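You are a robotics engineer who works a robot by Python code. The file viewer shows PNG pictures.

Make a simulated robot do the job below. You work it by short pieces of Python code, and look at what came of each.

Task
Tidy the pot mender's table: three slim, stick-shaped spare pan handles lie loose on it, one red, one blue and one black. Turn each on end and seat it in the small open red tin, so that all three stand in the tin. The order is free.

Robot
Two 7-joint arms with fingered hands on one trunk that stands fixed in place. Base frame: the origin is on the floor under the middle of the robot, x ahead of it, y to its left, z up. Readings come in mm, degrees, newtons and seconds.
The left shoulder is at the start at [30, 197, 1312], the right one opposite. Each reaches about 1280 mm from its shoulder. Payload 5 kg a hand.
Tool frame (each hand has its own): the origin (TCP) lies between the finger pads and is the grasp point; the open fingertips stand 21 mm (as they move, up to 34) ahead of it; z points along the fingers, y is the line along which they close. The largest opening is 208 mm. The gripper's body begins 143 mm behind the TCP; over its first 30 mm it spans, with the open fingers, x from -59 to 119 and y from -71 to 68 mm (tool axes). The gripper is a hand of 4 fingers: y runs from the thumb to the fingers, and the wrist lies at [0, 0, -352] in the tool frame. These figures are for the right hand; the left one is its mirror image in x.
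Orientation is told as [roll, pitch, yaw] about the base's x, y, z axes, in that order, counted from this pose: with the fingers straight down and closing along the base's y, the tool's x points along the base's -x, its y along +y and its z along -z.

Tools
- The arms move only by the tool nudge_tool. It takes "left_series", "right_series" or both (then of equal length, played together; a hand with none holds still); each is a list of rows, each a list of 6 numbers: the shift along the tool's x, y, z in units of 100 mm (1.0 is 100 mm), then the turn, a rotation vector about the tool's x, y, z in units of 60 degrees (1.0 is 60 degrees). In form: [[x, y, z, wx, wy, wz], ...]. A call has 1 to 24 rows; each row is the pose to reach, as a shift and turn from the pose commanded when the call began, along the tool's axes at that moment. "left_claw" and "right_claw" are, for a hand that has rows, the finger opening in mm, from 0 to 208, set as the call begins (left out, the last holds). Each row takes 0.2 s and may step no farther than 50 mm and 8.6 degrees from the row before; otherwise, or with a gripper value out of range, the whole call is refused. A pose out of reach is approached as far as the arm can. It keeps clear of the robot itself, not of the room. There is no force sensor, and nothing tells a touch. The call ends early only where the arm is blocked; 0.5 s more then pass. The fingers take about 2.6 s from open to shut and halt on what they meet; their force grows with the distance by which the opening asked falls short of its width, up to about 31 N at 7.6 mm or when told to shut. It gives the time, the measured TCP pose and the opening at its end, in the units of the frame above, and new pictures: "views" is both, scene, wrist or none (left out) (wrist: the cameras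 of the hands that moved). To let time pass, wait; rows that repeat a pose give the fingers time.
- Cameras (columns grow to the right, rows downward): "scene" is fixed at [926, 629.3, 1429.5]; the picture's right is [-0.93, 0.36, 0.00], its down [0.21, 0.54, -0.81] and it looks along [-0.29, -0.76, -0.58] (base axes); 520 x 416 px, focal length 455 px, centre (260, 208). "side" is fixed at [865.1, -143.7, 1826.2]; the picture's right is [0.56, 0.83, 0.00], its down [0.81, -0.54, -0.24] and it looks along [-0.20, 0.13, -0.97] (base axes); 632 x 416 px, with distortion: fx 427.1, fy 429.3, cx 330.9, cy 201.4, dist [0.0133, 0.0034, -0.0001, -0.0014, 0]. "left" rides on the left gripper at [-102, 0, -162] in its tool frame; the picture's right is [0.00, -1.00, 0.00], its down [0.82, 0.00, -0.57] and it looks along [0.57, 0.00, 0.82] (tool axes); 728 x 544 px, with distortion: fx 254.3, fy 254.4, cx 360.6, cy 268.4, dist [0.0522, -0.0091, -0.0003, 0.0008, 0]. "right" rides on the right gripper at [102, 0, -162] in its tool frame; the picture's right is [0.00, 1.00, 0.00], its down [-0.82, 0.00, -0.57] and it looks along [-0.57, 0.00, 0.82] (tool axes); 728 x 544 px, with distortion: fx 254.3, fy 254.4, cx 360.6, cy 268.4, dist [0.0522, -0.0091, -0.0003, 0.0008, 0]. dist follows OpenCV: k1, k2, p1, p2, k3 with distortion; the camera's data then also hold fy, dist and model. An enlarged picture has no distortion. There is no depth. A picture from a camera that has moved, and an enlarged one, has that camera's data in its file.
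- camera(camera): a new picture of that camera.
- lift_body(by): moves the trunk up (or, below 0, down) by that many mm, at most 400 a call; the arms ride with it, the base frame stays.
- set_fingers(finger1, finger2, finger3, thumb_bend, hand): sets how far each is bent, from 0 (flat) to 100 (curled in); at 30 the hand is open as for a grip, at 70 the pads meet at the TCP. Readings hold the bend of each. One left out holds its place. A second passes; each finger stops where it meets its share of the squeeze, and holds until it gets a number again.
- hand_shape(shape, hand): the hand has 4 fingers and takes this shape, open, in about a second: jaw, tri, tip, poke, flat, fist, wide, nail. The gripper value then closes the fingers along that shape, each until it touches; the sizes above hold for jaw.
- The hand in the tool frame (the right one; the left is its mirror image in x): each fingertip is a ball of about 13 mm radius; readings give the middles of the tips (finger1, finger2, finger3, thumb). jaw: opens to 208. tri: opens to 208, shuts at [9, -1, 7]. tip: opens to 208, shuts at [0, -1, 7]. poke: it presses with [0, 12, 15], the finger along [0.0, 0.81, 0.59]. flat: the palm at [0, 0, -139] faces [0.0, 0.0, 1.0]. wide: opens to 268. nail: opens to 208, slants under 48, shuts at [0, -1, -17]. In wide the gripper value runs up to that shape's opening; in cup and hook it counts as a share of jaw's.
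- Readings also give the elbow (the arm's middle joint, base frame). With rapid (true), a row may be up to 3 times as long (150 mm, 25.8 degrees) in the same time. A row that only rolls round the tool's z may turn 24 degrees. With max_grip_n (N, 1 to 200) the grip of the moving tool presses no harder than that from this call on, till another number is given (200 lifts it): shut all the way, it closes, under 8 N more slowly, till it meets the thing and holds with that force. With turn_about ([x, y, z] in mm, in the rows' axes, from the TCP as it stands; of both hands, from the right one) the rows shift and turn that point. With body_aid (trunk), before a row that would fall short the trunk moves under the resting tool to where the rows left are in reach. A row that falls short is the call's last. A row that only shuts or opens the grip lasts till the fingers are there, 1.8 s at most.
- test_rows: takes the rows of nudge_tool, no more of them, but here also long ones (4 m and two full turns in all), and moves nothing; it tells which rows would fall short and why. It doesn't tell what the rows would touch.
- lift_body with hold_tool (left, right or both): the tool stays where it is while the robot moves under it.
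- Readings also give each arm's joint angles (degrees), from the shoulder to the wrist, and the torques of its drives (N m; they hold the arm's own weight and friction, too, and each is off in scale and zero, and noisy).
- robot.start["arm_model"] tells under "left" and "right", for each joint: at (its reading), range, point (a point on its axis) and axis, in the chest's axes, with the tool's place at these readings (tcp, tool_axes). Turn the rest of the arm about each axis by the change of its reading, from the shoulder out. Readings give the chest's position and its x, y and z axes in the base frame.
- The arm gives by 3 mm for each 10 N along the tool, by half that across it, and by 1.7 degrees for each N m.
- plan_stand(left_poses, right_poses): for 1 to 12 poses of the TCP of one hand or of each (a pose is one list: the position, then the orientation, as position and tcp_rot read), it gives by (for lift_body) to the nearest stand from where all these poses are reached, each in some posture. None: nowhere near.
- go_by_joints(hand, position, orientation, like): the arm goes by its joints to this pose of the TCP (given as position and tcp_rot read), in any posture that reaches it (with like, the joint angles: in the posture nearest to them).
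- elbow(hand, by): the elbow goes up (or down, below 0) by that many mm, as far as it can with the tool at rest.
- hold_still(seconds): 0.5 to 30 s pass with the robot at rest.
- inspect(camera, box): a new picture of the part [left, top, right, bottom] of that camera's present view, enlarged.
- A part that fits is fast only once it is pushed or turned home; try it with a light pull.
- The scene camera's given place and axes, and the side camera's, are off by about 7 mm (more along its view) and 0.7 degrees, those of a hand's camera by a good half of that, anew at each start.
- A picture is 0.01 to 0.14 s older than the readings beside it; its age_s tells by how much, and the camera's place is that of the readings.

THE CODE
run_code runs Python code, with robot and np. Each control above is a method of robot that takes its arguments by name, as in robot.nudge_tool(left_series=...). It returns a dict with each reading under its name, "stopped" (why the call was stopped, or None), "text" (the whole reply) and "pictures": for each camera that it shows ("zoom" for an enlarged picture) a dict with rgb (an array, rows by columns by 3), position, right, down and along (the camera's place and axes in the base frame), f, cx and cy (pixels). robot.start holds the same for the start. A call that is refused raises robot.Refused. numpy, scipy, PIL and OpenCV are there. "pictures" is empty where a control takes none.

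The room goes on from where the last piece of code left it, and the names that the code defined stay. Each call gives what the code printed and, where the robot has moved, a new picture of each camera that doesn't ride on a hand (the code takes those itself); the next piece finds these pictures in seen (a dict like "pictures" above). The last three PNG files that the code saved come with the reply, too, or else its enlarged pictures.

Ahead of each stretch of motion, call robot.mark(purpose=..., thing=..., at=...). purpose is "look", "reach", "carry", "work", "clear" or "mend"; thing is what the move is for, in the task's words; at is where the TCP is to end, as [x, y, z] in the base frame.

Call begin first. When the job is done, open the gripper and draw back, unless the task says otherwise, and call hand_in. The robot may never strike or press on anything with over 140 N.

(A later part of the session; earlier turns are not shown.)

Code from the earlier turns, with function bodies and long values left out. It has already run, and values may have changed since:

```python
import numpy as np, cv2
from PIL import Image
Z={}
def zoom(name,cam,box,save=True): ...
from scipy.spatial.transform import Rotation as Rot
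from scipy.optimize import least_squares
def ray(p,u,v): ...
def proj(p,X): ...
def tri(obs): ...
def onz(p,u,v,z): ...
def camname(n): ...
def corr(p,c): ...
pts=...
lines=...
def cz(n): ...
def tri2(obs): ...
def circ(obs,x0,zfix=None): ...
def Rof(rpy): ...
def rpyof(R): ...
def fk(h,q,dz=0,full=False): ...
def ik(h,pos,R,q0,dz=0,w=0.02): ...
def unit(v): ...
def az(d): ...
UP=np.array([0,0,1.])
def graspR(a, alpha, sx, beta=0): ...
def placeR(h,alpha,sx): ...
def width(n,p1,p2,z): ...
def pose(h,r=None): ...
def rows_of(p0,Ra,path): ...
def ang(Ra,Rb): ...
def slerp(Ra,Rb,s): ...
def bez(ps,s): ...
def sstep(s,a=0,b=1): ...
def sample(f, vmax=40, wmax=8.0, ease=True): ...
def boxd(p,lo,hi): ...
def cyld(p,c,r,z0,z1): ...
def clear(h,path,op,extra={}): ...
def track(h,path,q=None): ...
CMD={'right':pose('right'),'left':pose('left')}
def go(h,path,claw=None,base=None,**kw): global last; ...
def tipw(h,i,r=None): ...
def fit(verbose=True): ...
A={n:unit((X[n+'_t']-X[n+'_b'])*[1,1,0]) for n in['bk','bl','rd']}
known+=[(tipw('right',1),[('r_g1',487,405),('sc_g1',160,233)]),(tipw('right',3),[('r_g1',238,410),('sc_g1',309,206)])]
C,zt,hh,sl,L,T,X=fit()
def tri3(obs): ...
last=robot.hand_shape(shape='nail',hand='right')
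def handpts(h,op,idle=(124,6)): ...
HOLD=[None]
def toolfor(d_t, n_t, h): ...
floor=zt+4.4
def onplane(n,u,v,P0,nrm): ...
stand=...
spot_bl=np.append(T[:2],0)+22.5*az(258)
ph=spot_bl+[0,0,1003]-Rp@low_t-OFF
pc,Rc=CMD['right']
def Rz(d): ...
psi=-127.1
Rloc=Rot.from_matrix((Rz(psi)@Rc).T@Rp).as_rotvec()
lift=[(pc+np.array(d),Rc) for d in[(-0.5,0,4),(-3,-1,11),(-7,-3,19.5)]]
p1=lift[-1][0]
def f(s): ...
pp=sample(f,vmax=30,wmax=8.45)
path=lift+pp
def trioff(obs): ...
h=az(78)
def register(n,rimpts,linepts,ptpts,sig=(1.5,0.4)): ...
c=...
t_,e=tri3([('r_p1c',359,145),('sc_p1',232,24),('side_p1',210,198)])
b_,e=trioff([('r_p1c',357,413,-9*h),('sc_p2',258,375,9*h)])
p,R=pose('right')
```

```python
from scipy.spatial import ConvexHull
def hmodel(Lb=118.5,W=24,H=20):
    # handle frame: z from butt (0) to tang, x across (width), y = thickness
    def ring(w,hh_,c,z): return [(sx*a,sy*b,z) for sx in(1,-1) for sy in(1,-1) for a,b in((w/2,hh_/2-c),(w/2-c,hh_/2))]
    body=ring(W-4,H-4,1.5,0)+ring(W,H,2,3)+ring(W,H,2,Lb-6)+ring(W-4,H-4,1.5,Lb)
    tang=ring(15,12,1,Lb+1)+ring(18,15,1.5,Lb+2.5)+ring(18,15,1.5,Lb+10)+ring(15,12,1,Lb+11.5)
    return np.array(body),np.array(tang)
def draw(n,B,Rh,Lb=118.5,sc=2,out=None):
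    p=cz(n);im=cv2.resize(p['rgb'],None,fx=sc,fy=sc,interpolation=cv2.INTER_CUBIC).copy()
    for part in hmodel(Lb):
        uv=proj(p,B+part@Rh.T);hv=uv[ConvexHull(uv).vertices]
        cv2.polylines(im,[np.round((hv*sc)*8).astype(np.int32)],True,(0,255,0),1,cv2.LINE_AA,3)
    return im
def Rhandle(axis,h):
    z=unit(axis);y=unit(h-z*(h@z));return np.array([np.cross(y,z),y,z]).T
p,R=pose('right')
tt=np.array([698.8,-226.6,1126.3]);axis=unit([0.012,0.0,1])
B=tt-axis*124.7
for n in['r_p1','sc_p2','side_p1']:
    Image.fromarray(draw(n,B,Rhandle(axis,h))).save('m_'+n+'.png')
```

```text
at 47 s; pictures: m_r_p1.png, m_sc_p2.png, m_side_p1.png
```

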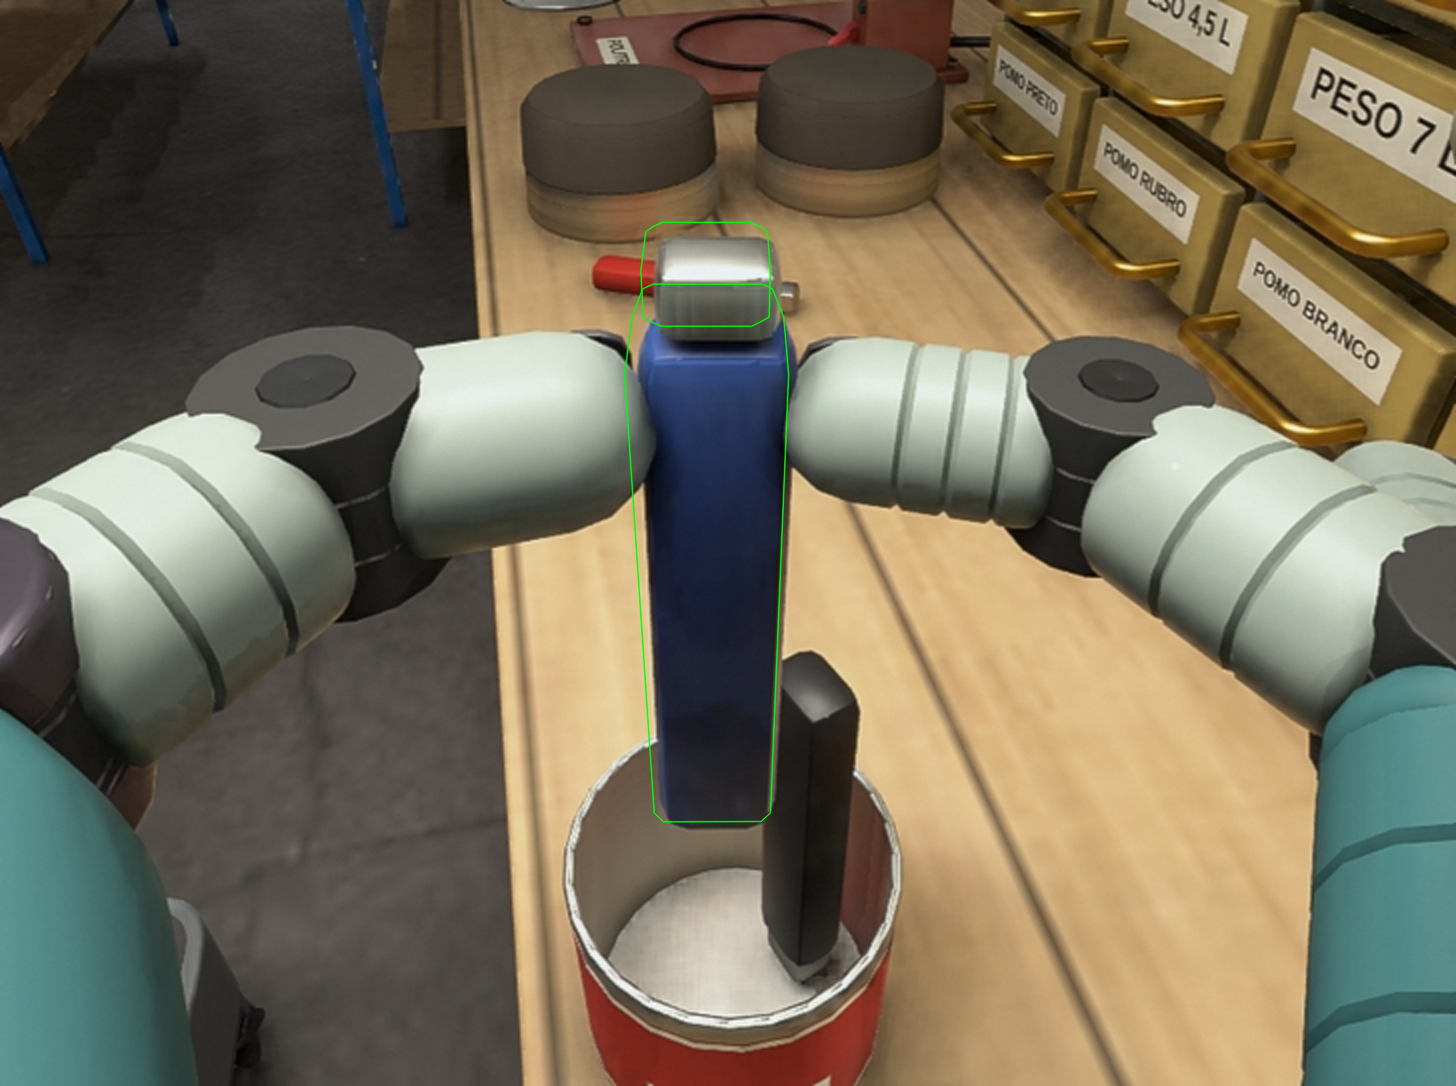

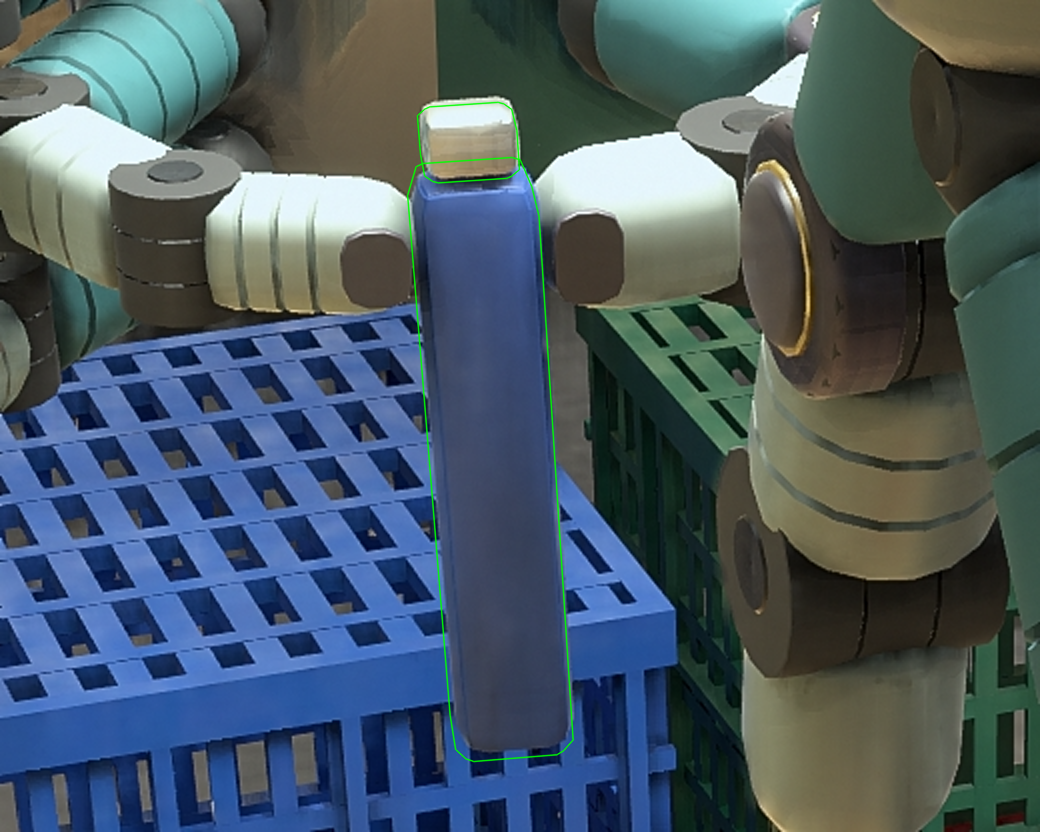

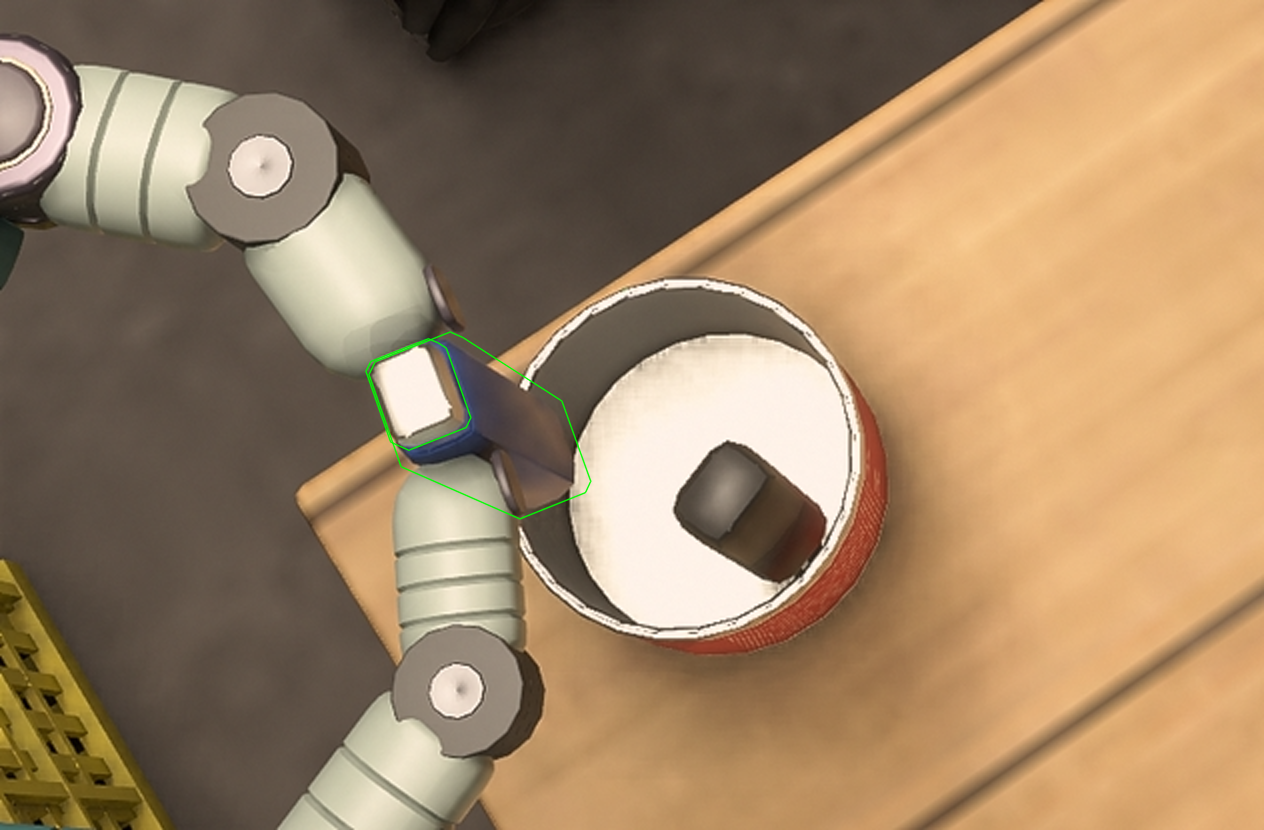

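```python
pc,Rc=CMD['right'];pm0=pose('right')[0]
tt=np.array([698.8,-226.6,1126.5]);bb=np.array([697.0,-230.2,1001.8])
axn=unit(tt-bb);rv=np.cross(axn,UP);Q=Rot.from_rotvec(rv).as_matrix();print(np.degrees(rv))
bb_new=pm0+Q@(bb-pm0)
d=np.append(spot_bl[:2]-bb_new[:2],0);dz=864.4-bb_new[2]-1.2;print(d,dz)
ks=[9,30,58,86,110,125,-dz-5,-dz-1.5,-dz]
path=[(pc+d*min(1,k/30)+[0,0,-k],slerp(Rc,Q@Rc,min(1,k/30))) for k in ks]
go('right',path)
print('moved',pose('right')[0]-pm0)
zoom('r_p3','right',[250,170,470,430]);zoom('sc_p3','scene',[180,115,260,205]);zoom('side_p3','side',[225,225,305,300])
```

```text
[ 1.7 -0.8  0. ]
[1.4 2.6 0. ] -138.12399997485994
t 49.1 stopped None pos [ 705.5 -210.1  968.8] err [-2.5  2.3  2.2] rot err [ 0.  -0.2 -0.1] w 18.7
 tips [[37.1, 123.6, 6.2], [0.2, 19.4, -16.6], [-36.3, 124.9, 6.4], [0.6, -27.4, -18.2]] q [49.7, 70.4, 20.7, 76.5, 42.8, 77.3, -55.2] tq [-17.83, -53.38, 15.06, -6.03, 1.63, 3.51, 0.15] chest [5.5, -1.8, 1310.6]
moved [   1.8    5.1 -135.6]
r_p3 (543, 728, 3) {'position': array([ 671.1, -370.6, 1068.1]), 'right': array([ 1. , -0.2,  0. ]), 'down': array([-0.1, -0.6, -0.8]), 'along': array([ 0.2,  0.8, -0.6]), 'f': 538.9, 'cx': 365.4, 'cy': 206.6, 'age_s': 0.048}
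sc_p3 (416, 520, 3) {'position': array([ 926. ,  629.3, 1429.5]), 'right': array([-0.9,  0.4,  0. ]), 'down': array([ 0.2,  0.5, -0.8]), 'along': array([-0.3, -0.8, -0.6]), 'f': 2104.7, 'cx': 444.9, 'cy': 429.9, 'age_s': 0.07}
side_p3 (415, 632, 3) {'position': array([ 865.1, -143.7, 1826.2]), 'right': array([0.6, 0.8, 0. ]), 'down': array([ 0.8, -0.5, -0.2]), 'along': array([-0.2,  0.1, -1. ]), 'f': 2378.1, 'cx': 682.3, 'cy': -130.7, 'age_s': 0.067}
at 49 s; pictures: scene, side, r_p3.png, sc_p3.png, side_p3.png
```

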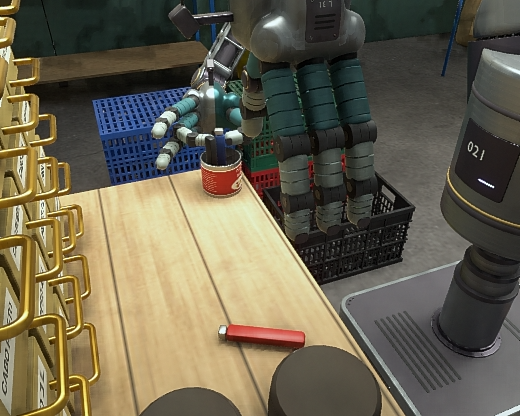

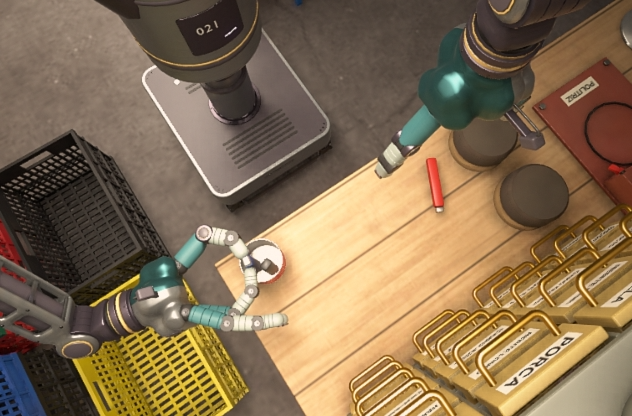

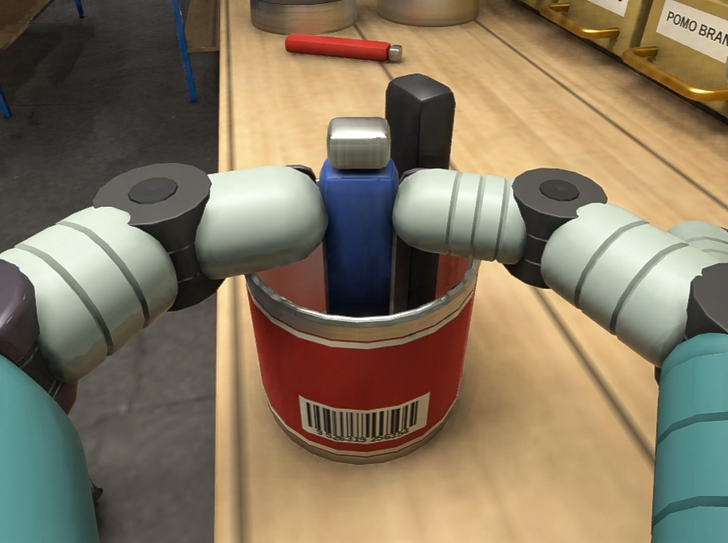

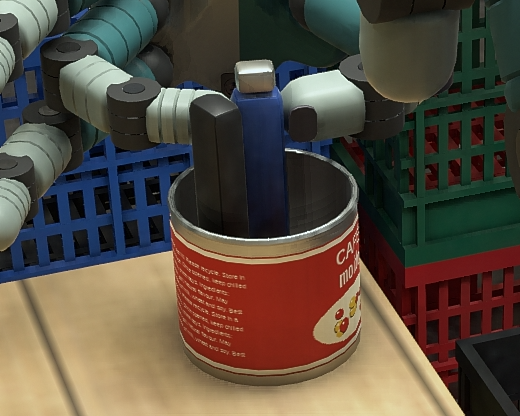

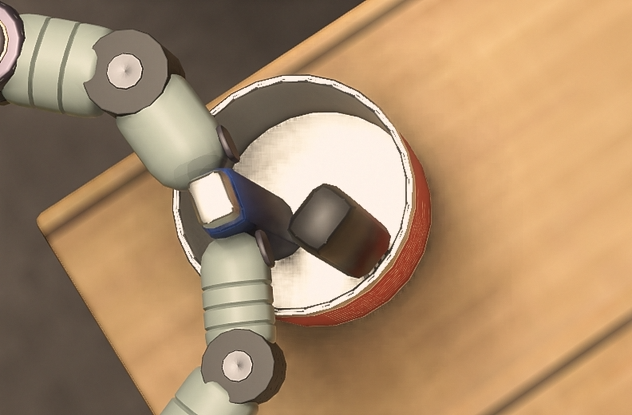

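```python
t_,e=tri3([('sc_p3',255,76),('side_p3',215,199)]);print('tang',t_,e)
assert t_[2]<991.5
robot.mark(purpose="clear",thing="blue pan handle",at=[690,-330,1060])
pc,Rc=CMD['right']
go('right',[(pc,Rc)],claw=42)
print(last['right_bend'])
zoom('r_p3','right',[250,170,470,430]);zoom('sc_p3','scene',[180,115,260,205]);zoom('side_p3','side',[225,225,305,300])
```

```text
tang [ 699.7 -223.4  991.1] [0.2 0.2]
t 50.6 stopped None pos [ 705.5 -212.1  966.9] err [-2.5  0.3  0.3] rot err [ 0.  -0.1  0. ] w 41.8
 tips [[36.9, 162.4, -17.7], [0.2, 33.6, -15.8], [-36.7, 163.3, -17.3], [0.0, -36.7, -18.9]] q [49.8, 70.6, 20.7, 76.3, 42.7, 77.4, -55.3] tq [-19.8, -55.82, 17.4, -5.82, 2.58, 5.26, 0.02] chest [5.9, -2.0, 1310.5]
[1.0, 67.0, 0.0, 52.0]
r_p3 (543, 728, 3) {'position': array([ 670.6, -371.1, 1068. ]), 'right': array([ 1. , -0.2,  0. ]), 'down': array([-0.1, -0.6, -0.8]), 'along': array([ 0.2,  0.8, -0.6]), 'f': 538.9, 'cx': 365.4, 'cy': 206.6, 'age_s': 0.022}
sc_p3 (416, 520, 3) {'position': array([ 926. ,  629.3, 1429.5]), 'right': array([-0.9,  0.4,  0. ]), 'down': array([ 0.2,  0.5, -0.8]), 'along': array([-0.3, -0.8, -0.6]), 'f': 2104.7, 'cx': 444.9, 'cy': 429.9, 'age_s': 0.111}
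side_p3 (415, 632, 3) {'position': array([ 865.1, -143.7, 1826.2]), 'right': array([0.6, 0.8, 0. ]), 'down': array([ 0.8, -0.5, -0.2]), 'along': array([-0.2,  0.1, -1. ]), 'f': 2378.1, 'cx': 682.3, 'cy': -130.7, 'age_s': 0.108}
at 51 s; pictures: scene, side, r_p3.png, sc_p3.png, side_p3.png
```

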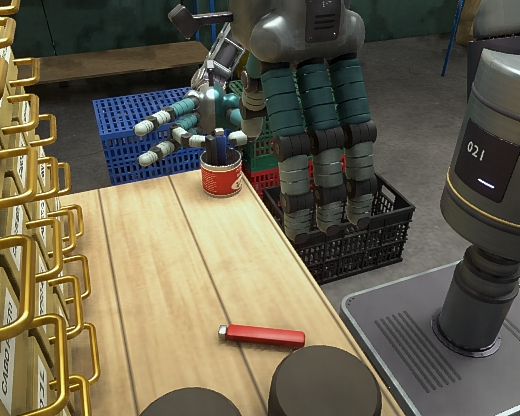

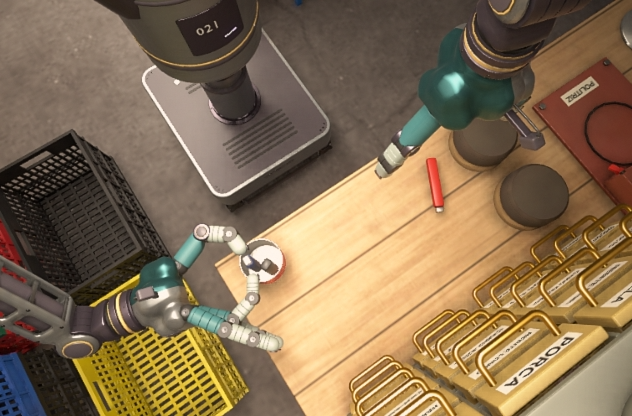

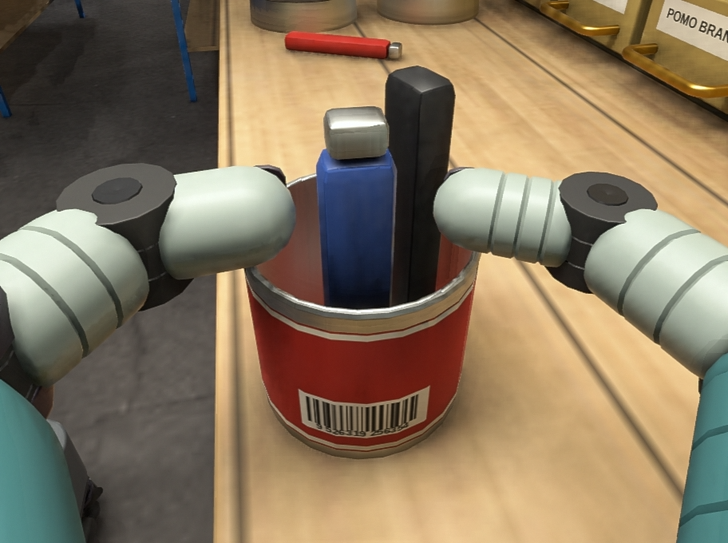

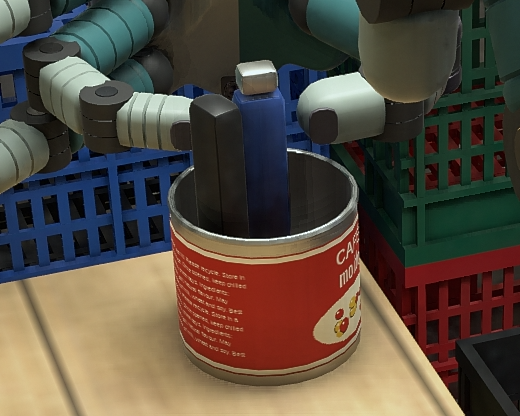

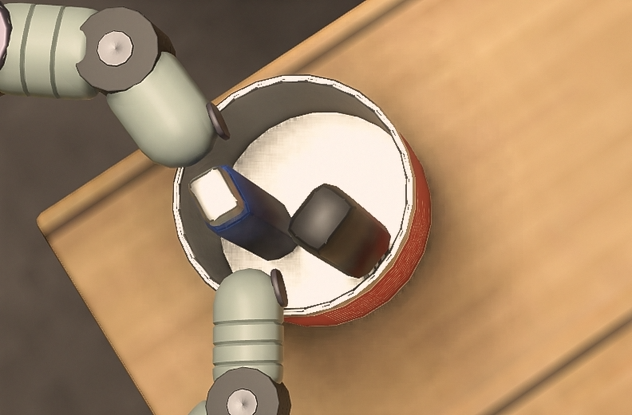

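```python
HOLD[0]=None
pc,Rc=CMD['right']
stand={'black':lambda p:cyld(p,np.array([725.8,-196.]),15,860,996),'blue':lambda p:cyld(p,np.array([699.7,-223.4]),14,860,996)}
endp=np.array([715,-400,1075.])
path=sample(lambda s:(bez([pc,pc-h*75+[0,0,25],endp+[-15,45,-25],endp],s),Rc),vmax=32)
print(len(path),[clear('right',[q],42,stand) for q in path[:3]])
print(robot.test_rows(right_series=rows_of(pc,Rc,path))['text'])
robot.mark(purpose="clear",thing="blue pan handle",at=[715,-400,1075])
go('right',path)
zoom('side_p3','side',[225,225,305,300]);zoom('side_red2','side',[385,135,485,235])
```

```text
8 [{'table': (60.0, 'idle-37', 0), 'tin': (17.4, 'thumbtip', 0), 'black': (26.7, 'f2tip', 0), 'blue': (6.7, 'thumbtip', 0)}, {'tin': (38.6, 'thumbtip', 0), 'black': (54.3, 'f2tip', 0), 'blue': (26.7, 'thumbtip', 0)}, {'tin': (65.7, 'thumbtip', 0), 'blue': (50.4, 'thumbtip', 0)}]
every row is in reach
right fingertips at the last pose, as now bent (base frame): [[867.0, -450.0, 1114.0], [742.0, -421.0, 1075.0], [869.0, -450.0, 1040.0], [673.0, -410.0, 1075.0]]
t 53.4 stopped None pos [ 712.6 -399.3 1074.1] err [-2.4  0.7 -0.9] rot err [-0.   0.  -0.1] w 41.8
 tips [[37.8, 164.6, -19.9], [0.2, 33.6, -15.8], [-37.3, 161.0, -16.2], [0.0, -36.7, -18.9]] q [53.7, 66.0, 20.3, 57.9, 40.9, 97.0, -41.1] tq [-20.32, -62.36, 15.15, -10.96, 3.77, 4.31, 0.02] chest [5.7, -1.4, 1310.8]
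side_p3 (415, 632, 3) {'position': array([ 865.1, -143.7, 1826.2]), 'right': array([0.6, 0.8, 0. ]), 'down': array([ 0.8, -0.5, -0.2]), 'along': array([-0.2,  0.1, -1. ]), 'f': 2378.1, 'cx': 682.3, 'cy': -130.7, 'age_s': 0.056}
side_red2 (415, 632, 3) {'position': array([ 865.1, -143.7, 1826.2]), 'right': array([0.6, 0.8, 0. ]), 'down': array([ 0.8, -0.5, -0.2]), 'along': array([-0.2,  0.1, -1. ]), 'f': 1781.6, 'cx': -118.3, 'cy': 275.4, 'age_s': 0.056}
at 53 s; pictures: scene, side, side_p3.png, side_red2.png
```

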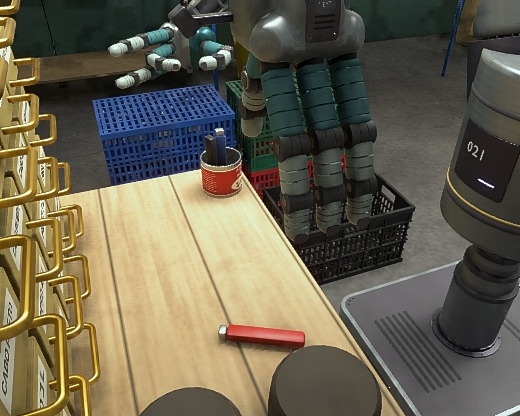

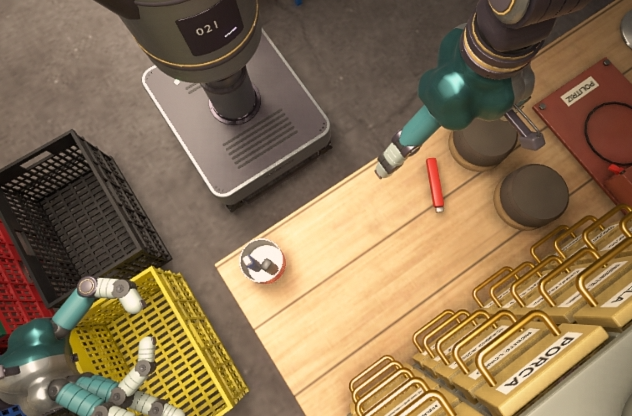

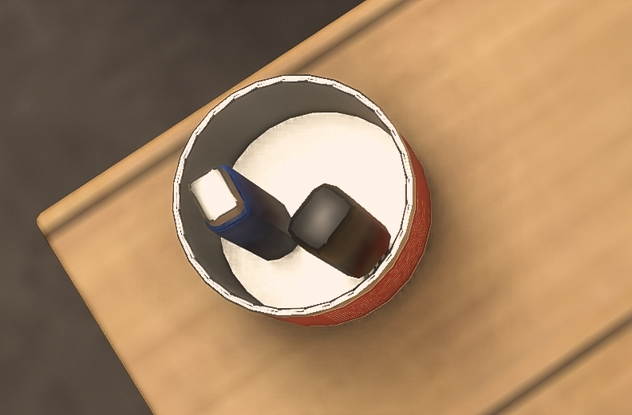

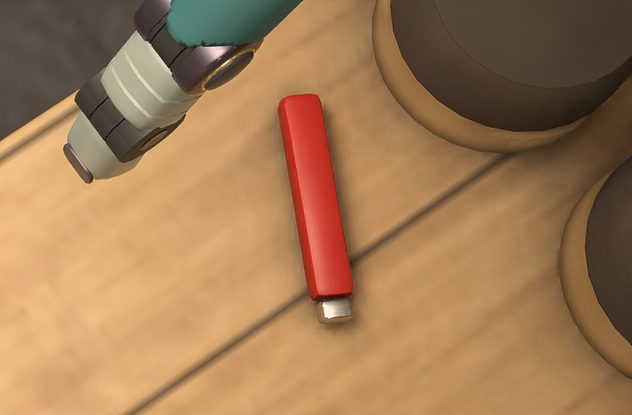

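```python
w1=circ([('l_wheels',570,385),('l_wheels',420,228),('l_wheels',520,280),('side_wheels',146,130),('side_wheels',225,212),('side_wheels',170,187)],[730,350,75],zt+10)
w2=circ([('side_wheels',271,285),('side_wheels',355,373),('side_wheels',295,345),('l_wheels',512,20),('l_wheels',410,155),('l_wheels',485,115)],[900,350,75],zt+10)
print(w1,w2,X['rd_t'],X['rd_b'])
A['rd']=unit((X['rd_t']-X['rd_b'])*[1,1,0])
Rg=graspR(A['rd'],0,1);gp=X['rd_b']+102.5*A['rd'];gp[2]=zt+15
pg=gp-Rg@np.array([0,-2.5,-17.2]);print(pg,rpyof(Rg))
CMD['left']=pose('left');pc,Rc=CMD['left'];print(pc,rpyof(Rc))
yaw_tot=(rpyof(Rg)[2]-rpyof(Rc)[2])%360-360;print(yaw_tot)
hov=pg+[0,0,62]
wts=np.ones(24);wts[0]=0.6;wts[-1]=0.6
ys=np.cumsum(wts)*8.5;ss=np.cumsum(wts)/wts.sum()
Rlev=Rz(-yaw_tot)@Rg
path=[(bez([pc,pc+[15,3,-40],hov+[-10,-3,80],hov],s),Rz(-y)@slerp(Rc,Rlev,s)) for y,s in zip(ys,ss)]
print(ys[-1],clear('left',path[:10],208,stand),clear('left',path[8:17],110,stand),clear('left',path[14:],42,stand))
print(clear('left',[(pg,Rg)],42,stand))
spot_rd=np.append(T[:2],0)+23*az(140)
d_t=unit([-1,0,0]);ax_t=np.array([0,-2.5,-12.]);low_t=ax_t+103*d_t
Rp=toolfor(d_t,np.array([0,0,1.]),az(-40))
ph=spot_rd+[0,0,1003]-Rp@low_t;pd=spot_rd+[0,0,floor]-Rp@low_t
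seq=[path[7],path[15],path[23],(pg,Rg),(pg+[-10,-30,100],slerp(Rg,Rp,.2)),((pg+ph)/2+[0,0,100],slerp(Rg,Rp,.6)),(ph,Rp),(pd,Rp)]
print(robot.test_rows(left_series=rows_of(pc,Rc,path))['text'])
print(robot.test_rows(left_series=rows_of(pc,Rc,seq))['text'])
print(track('left',path+seq[3:])[-6:])
```

```text
(array([747.2, 369. ,  69. ]), np.float64(2.9244157340068)) (array([917. , 369.4,  69.5]), np.float64(1.0373796436895617)) [825.  194.7 870.5] [714.7 252.8 870.5]
[804.2 202.8 858.3] [  0.    0.  152.3]
[ 729.2  184.7 1144. ] [0.2 0.1 0.1]
-207.84901122799462
197.20000000000002 {'pulls': (63.9, 'idle-37', 9)} {'pulls': (51.4, 'idle+37', 5), 'w1': (43.7, 'thumb', 8)} {'table': (62.8, 'thumbtip', 9), 'pulls': (54.8, 'idle+37', 0), 'w1': (36.2, 'thumb', 7), 'w2': (50.1, 'thumb', 9)}
{'table': (0.8, 'thumbtip', 0), 'w1': (44.9, 'thumb', 0), 'w2': (27.3, 'thumb', 0)}
left hand would fall short: row 22, 23, 24 (row 22: joint 7 at its end (1 is at the shoulder); short by 2.0 mm and 53.0 degrees; another posture of the arm reaches the last pose; with body_aid the robot looks for a place from which the rows are in reach)
left fingertips at the last pose, as now bent (base frame): [[734.0, 103.0, 914.0], [769.0, 92.0, 914.0], [805.0, 81.0, 915.0], [839.0, 318.0, 916.0]]
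left hand would fall short: row 3, 4, 5, 6 (row 3: joint 7 at its end (1 is at the shoulder); short by 11.0 mm and 39.0 degrees; another posture of the arm reaches the last pose; with body_aid the robot looks for a place from which the rows are in reach)
left fingertips at the last pose, as now bent (base frame): [[624.0, -291.0, 934.0], [624.0, -291.0, 971.0], [624.0, -291.0, 1008.0], [775.0, -109.0, 971.0]]
[[  19.1   60.1   30.4   76.7  -55.4   61.   -75.6    0. ]
 [  20.2   65.    29.9   75.4  -59.    58.1  -85.     0. ]
 [  28.3   50.3   35.4   96.7  -62.4   38.6  -79.3    0. ]
 [   6.5   34.5    9.2  126.4  -25.8  -24.1 -105.     0.2]
 [   3.4   63.4   15.4  128.8  -29.7  -79.6 -123.6    0.1]
 [   5.2   79.2    9.5  117.7  -37.4  -84.3 -123.6    0. ]]
at 53 s; pictures: scene, side
```

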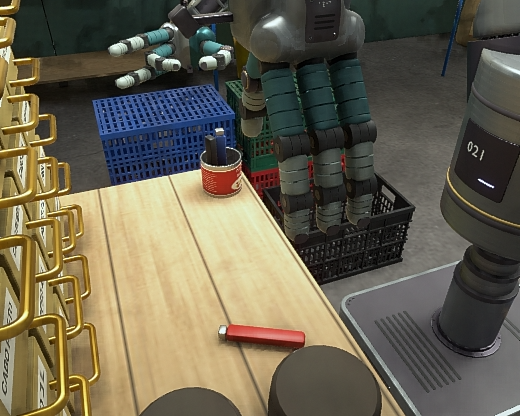

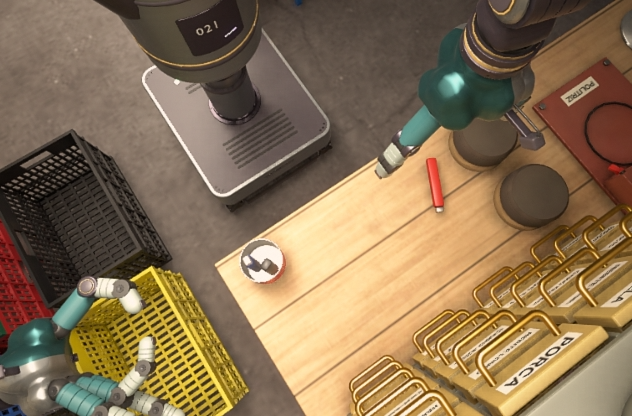

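```python
def rows_of(p0,Ra,path):
    out=[];prev=np.zeros(3)
    for p,R in path:
        rv=np.degrees(Rot.from_matrix(Ra.T@R).as_rotvec());n=np.linalg.norm(rv)
        if n>90:
            alt=rv*(n-360)/n
            if np.linalg.norm(alt-prev)<np.linalg.norm(rv-prev): rv=alt
        prev=rv;out.append([float(v) for v in np.concatenate([Ra.T@(p-p0)/100,rv/60])])
    return out
print(np.round(np.array(rows_of(pc,Rc,path))[-4:],3).tolist())
print(robot.test_rows(left_series=rows_of(pc,Rc,path))['text'])
print(robot.test_rows(left_series=rows_of(pc,Rc,seq))['text'])
```

```text
[[-0.706, 0.16, 1.96, -0.003, -0.006, 2.918], [-0.728, 0.165, 2.068, -0.003, -0.006, 3.06], [-0.746, 0.17, 2.174, -0.003, -0.005, 3.202], [-0.755, 0.172, 2.236, -0.004, -0.005, 3.287]]
every row is in reach
left fingertips at the last pose, as now bent (base frame): [[734.0, 103.0, 914.0], [769.0, 92.0, 914.0], [805.0, 81.0, 915.0], [839.0, 318.0, 916.0]]
every row is in reach
left fingertips at the last pose, as now bent (base frame): [[624.0, -291.0, 934.0], [624.0, -291.0, 971.0], [624.0, -291.0, 1008.0], [775.0, -109.0, 971.0]]
at 53 s; pictures: scene, side
```

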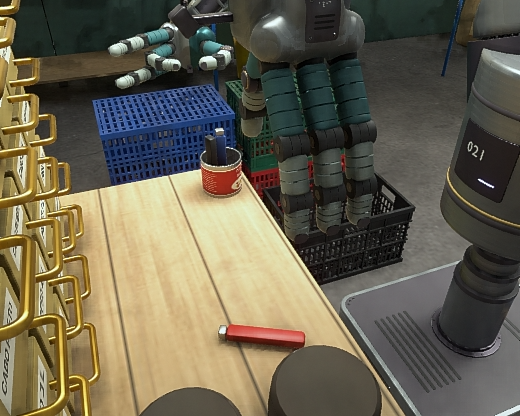

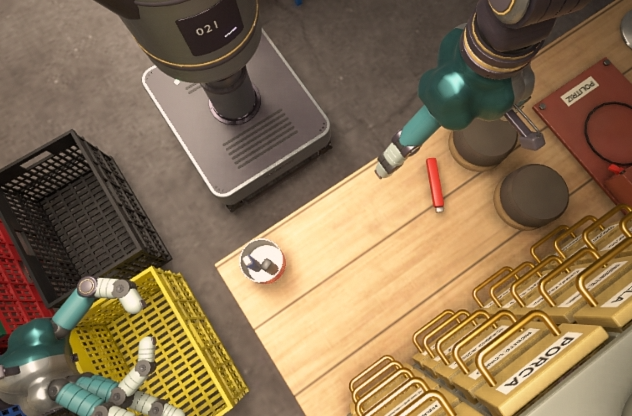

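```python
robot.mark(purpose="reach",thing="red pan handle",at=[804,203,858])
last=robot.hand_shape(shape='nail',hand='left')
go('left',path,claw=40)
print(last['left_bend'],[tipw('left',i) for i in range(4)])
zoom('l_h1','left',[230,90,490,330]);zoom('sc_h1','scene',[170,220,350,380]);zoom('l_h2','left',[0,0,728,544])
```

```text
t 60.2 stopped None pos [803.8 202.5 922.9] err [-0.4 -0.3  2.6] rot err [-0.1  0.1 -0.2] w 40.5
 tips [[-36.5, 163.9, -18.6], [-0.4, 31.9, -15.5], [36.9, 163.7, -18.9], [0.2, -35.2, -18.1]] q [19.2, 58.6, 30.1, 78.2, -54.6, 60.4, -75.8] tq [-17.84, -56.19, 17.13, -10.49, 0.12, 0.07, 0.25] chest [6.2, -1.3, 1309.6]
[0.0, 68.0, 0.0, 52.0] [array([720.3,  56.9, 941.8]), array([794. , 172.2, 938.5]), array([790.4,  35.3, 942. ]), array([814.5, 236.1, 940.9])]
l_h1 (543, 728, 3) {'position': array([ 705.4,  233.8, 1084.8]), 'right': array([ 0.3,  1. , -0. ]), 'down': array([ 0.8, -0.2,  0.6]), 'along': array([ 0.5, -0.2, -0.8]), 'f': 585.6, 'cx': 365.5, 'cy': 401.3, 'age_s': 0.026}
sc_h1 (416, 520, 3) {'position': array([ 926. ,  629.3, 1429.5]), 'right': array([-0.9,  0.4,  0. ]), 'down': array([ 0.2,  0.5, -0.8]), 'along': array([-0.3, -0.8, -0.6]), 'f': 1183.9, 'cx': 260.0, 'cy': -31.2, 'age_s': 0.076}
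l_h2 (543, 728, 3) {'position': array([ 705.4,  233.8, 1084.8]), 'right': array([ 0.3,  1. , -0. ]), 'down': array([ 0.8, -0.2,  0.6]), 'along': array([ 0.5, -0.2, -0.8]), 'f': 265.2, 'cx': 361.7, 'cy': 267.7, 'age_s': 0.026}
at 60 s; pictures: scene, side, l_h1.png, sc_h1.png, l_h2.png
```

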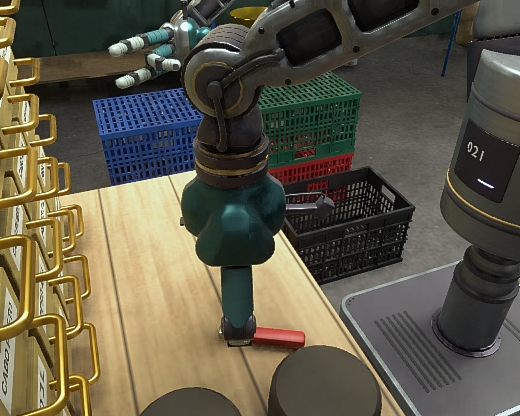

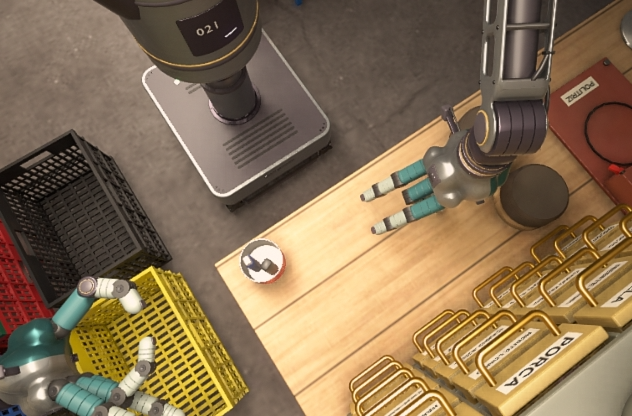

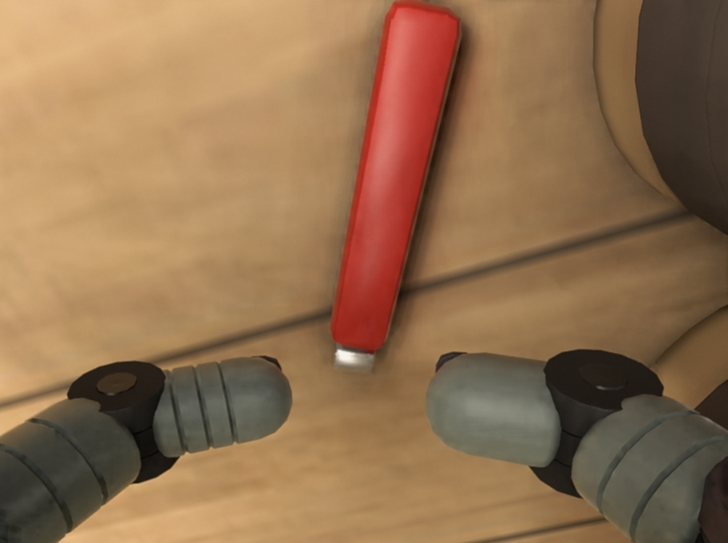

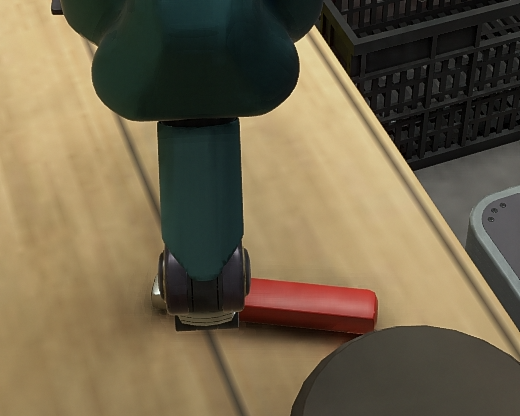

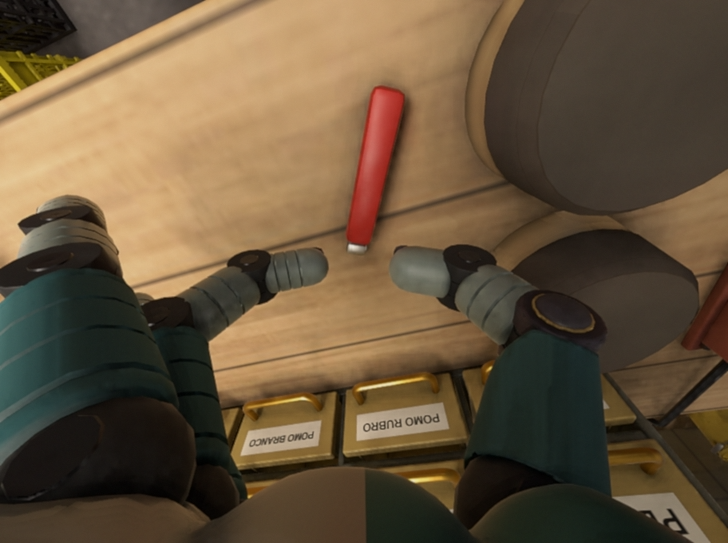

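```python
print('before',onz(cz('l_h1'),355,358,zt+10),onz(cz('l_h2'),389,91,zt+10),proj(cz('l_h1'),[tipw('left',1),tipw('left',3)]))
known+=[(tipw('left',1),[('l_h1',250,397)]),(tipw('left',3),[('l_h1',477,405)])]
pts['rd_t'].append(('l_h1',355,358));pts['rd_b'].append(('l_h2',389,91))
lines['L1']+=[('l_h1',20,402),('l_h1',680,214),('l_h1',300,323)];lines['L2']+=[('l_h1',560,527)];lines['L0']+=[('l_h2',20,112),('l_h2',240,8)]
Told=T.copy();ztold=zt
C,zt,hh,sl,L,T,X=fit()
print('after',onz(cz('l_h1'),355,358,zt+10),onz(cz('l_h2'),389,91,zt+10),proj(cz('l_h1'),[tipw('left',1),tipw('left',3)]))
```

```text
before [828.4 190.1 870.5] [717.5 248.  870.5] [[259.9 394.1]
 [481.7 402. ]]
rms 0.6492900286103119 [('prior right', 2.9), ('known side_b1', 2.1), ('known r_b1', -2.0), ('rimside_tin', 2.0), ('known side_b1', 1.8), ('known side_b1', 1.7), ('E1 r_edge', 1.7), ('L1side_bk', 1.6)]
side [4.35, -0.34, -3.04, 0.16, 0.19, 0.37]
scene [-4.71, 0.94, -6.67, -0.56, -0.35, -0.03]
right [0.23, 0.46, 11.65, -0.08, 0.05, 0.47]
left [2.52, 0.91, 0.86, -0.19, -0.24, -0.03]
zt 860.5236592539029 +- 0.7633199501624813 hh 10.273799478890915 slope -1.5622260472511666 {'L0': np.float64(648.9287097109701), 'L1': np.float64(809.2281867582049), 'L2': np.float64(968.756660186832)} tin [ 705.5 -202.7  940.3   44.8   43.4] [0.4 0.5 0.8 0.2 0.5]
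bk_t [ 920.7 -165.1  870.9]
bk_b [ 907.2 -289.   870.8]
bl_t [887.6 -60.1 870.6]
bl_b [1000.1   -7.7  870.8]
rd_t [826.7 192.8 870.9]
rd_b [716.9 250.8 870.8]
E1 [ 809.9 -299.6  859.9]
E2 [ 969.4 -300.   860.3]
bolt [765.7 545.5 888.6]
cab [1061.5 -230.6  860.7]
E3 [1128.8 -301.1  860.3]
corner [ 639.5 -300.3  856.9]
pull [1014.  -187.7  895.1]
after [827.2 192.4 870.5] [716.9 250.4 870.5] [[253.5 399.1]
 [475.2 406.8]]
at 60 s; pictures: none, as the robot has not moved
```

```python
A['rd']=unit((X['rd_t']-X['rd_b'])*[1,1,0])
Rg=graspR(A['rd'],0,1);gp=X['rd_b']+103*A['rd'];gp[2]=zt+15
pg=gp-Rg@np.array([0,-2.5,-17.2])
pc,Rc=CMD['left'];pm,Rm=pose('left');offL=pm-pc;print(pg,offL)
tgt=pg-offL*[1,1,0.8]+[0,0,3]
Rt=(Rm@Rc.T).T@Rg
path=[(pc+(tgt-pc)*[a,a,b],slerp(Rc,Rt,a)) for a,b in[(.35,.12),(.8,.38),(1,.66),(1,.86),(1,.96),(1,1)]]
go('left',path)
print(last['left_bend'],[tipw('left',i) for i in range(4)])
zoom('l_g1','left',[230,90,490,330])
```

```text
[806.8 200.5 858.3] [-0.4 -0.3  2.6]
t 61.7 stopped None pos [807.9 203.1 860.5] err [0.7 2.3 1.3] rot err [-0.1 -0.1  0.1] w 40.5
 tips [[-36.5, 163.9, -18.6], [0.7, 32.6, -16.1], [36.9, 163.7, -18.9], [0.2, -35.2, -18.1]] q [20.0, 63.8, 29.6, 76.6, -58.7, 57.6, -84.5] tq [-17.82, -58.1, 16.57, -10.09, -0.33, 0.0, 0.18] chest [6.5, -1.3, 1309.6]
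[0.0, 68.0, 0.0, 52.0] [array([699.5,  74.8, 878.7]), array([793.4, 173.9, 876.5]), array([764.7,  40.9, 879.2]), array([824.3, 234.2, 878.7])]
l_g1 (543, 728, 3) {'position': array([ 715.3,  247.4, 1021.1]), 'right': array([0.5, 0.9, 0. ]), 'down': array([ 0.7, -0.4,  0.6]), 'along': array([ 0.5, -0.3, -0.8]), 'f': 585.6, 'cx': 365.5, 'cy': 401.3, 'age_s': 0.034}
at 62 s; pictures: scene, side, l_g1.png
```

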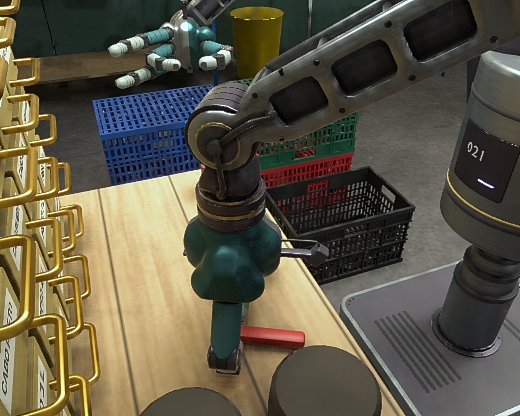

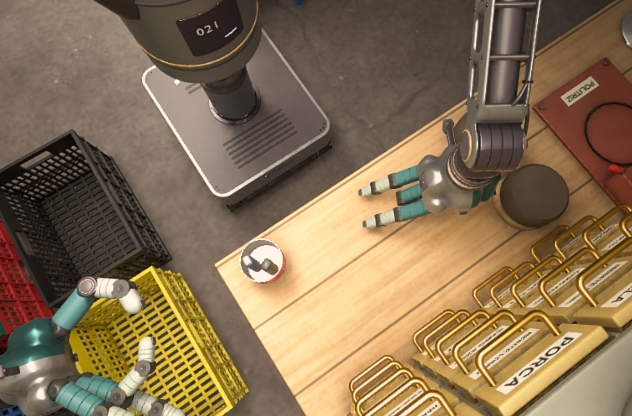

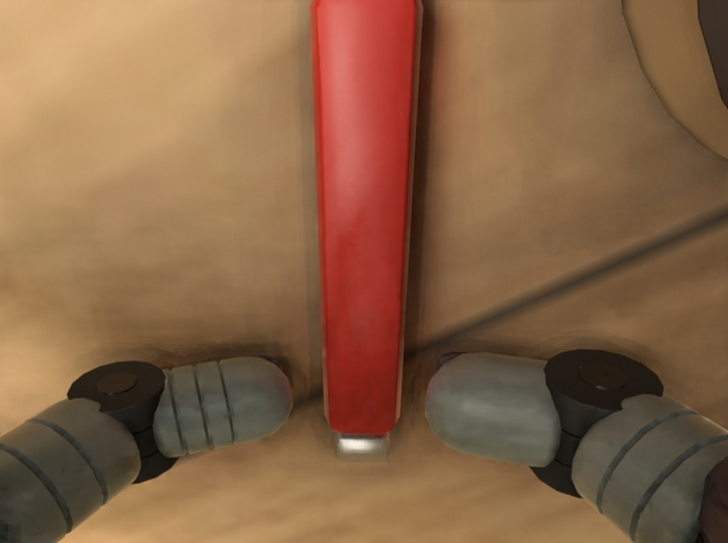

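```python
p,R=pose('left');print('tang in tool',R.T@(onz(cz('l_g1'),362,445,zt+10)-p))
pc,Rc=CMD['left']
pn=pc+np.array([0,0,-3.8])-A['rd']*0.5
go('left',[(pn,Rc)]*4,claw=0,max_grip_n=10)
print(last['left_bend'],[tipw('left',i) for i in range(4)])
zoom('l_g2','left',[230,30,490,330])
```

```text
tang in tool [22.5  1.7 -9.9]
t 63.0 stopped None pos [806.6 201.  857.6] err [-0.1 -0.   2.2] rot err [-0.1 -0.1  0.1] w 20.0
 tips [[-36.5, 163.9, -18.6], [0.5, 21.9, -15.0], [36.9, 163.7, -18.9], [-0.4, -27.0, -17.8]] q [20.1, 63.9, 29.5, 76.7, -58.8, 57.2, -84.3] tq [-17.85, -55.9, 17.7, -11.02, -0.42, -0.04, 0.1] chest [6.3, -1.3, 1309.6]
[0.0, 72.0, 0.0, 56.0] [array([698.2,  72.7, 875.8]), array([796.8, 181.4, 872.6]), array([763.4,  38.8, 876.3]), array([818.7, 225.1, 875.4])]
l_g2 (543, 728, 3) {'position': array([ 715.9,  247.2, 1019. ]), 'right': array([0.5, 0.9, 0. ]), 'down': array([ 0.7, -0.4,  0.6]), 'along': array([ 0.5, -0.3, -0.8]), 'f': 474.2, 'cx': 365.2, 'cy': 428.2, 'age_s': 0.023}
at 63 s; pictures: scene, side, l_g2.png
```

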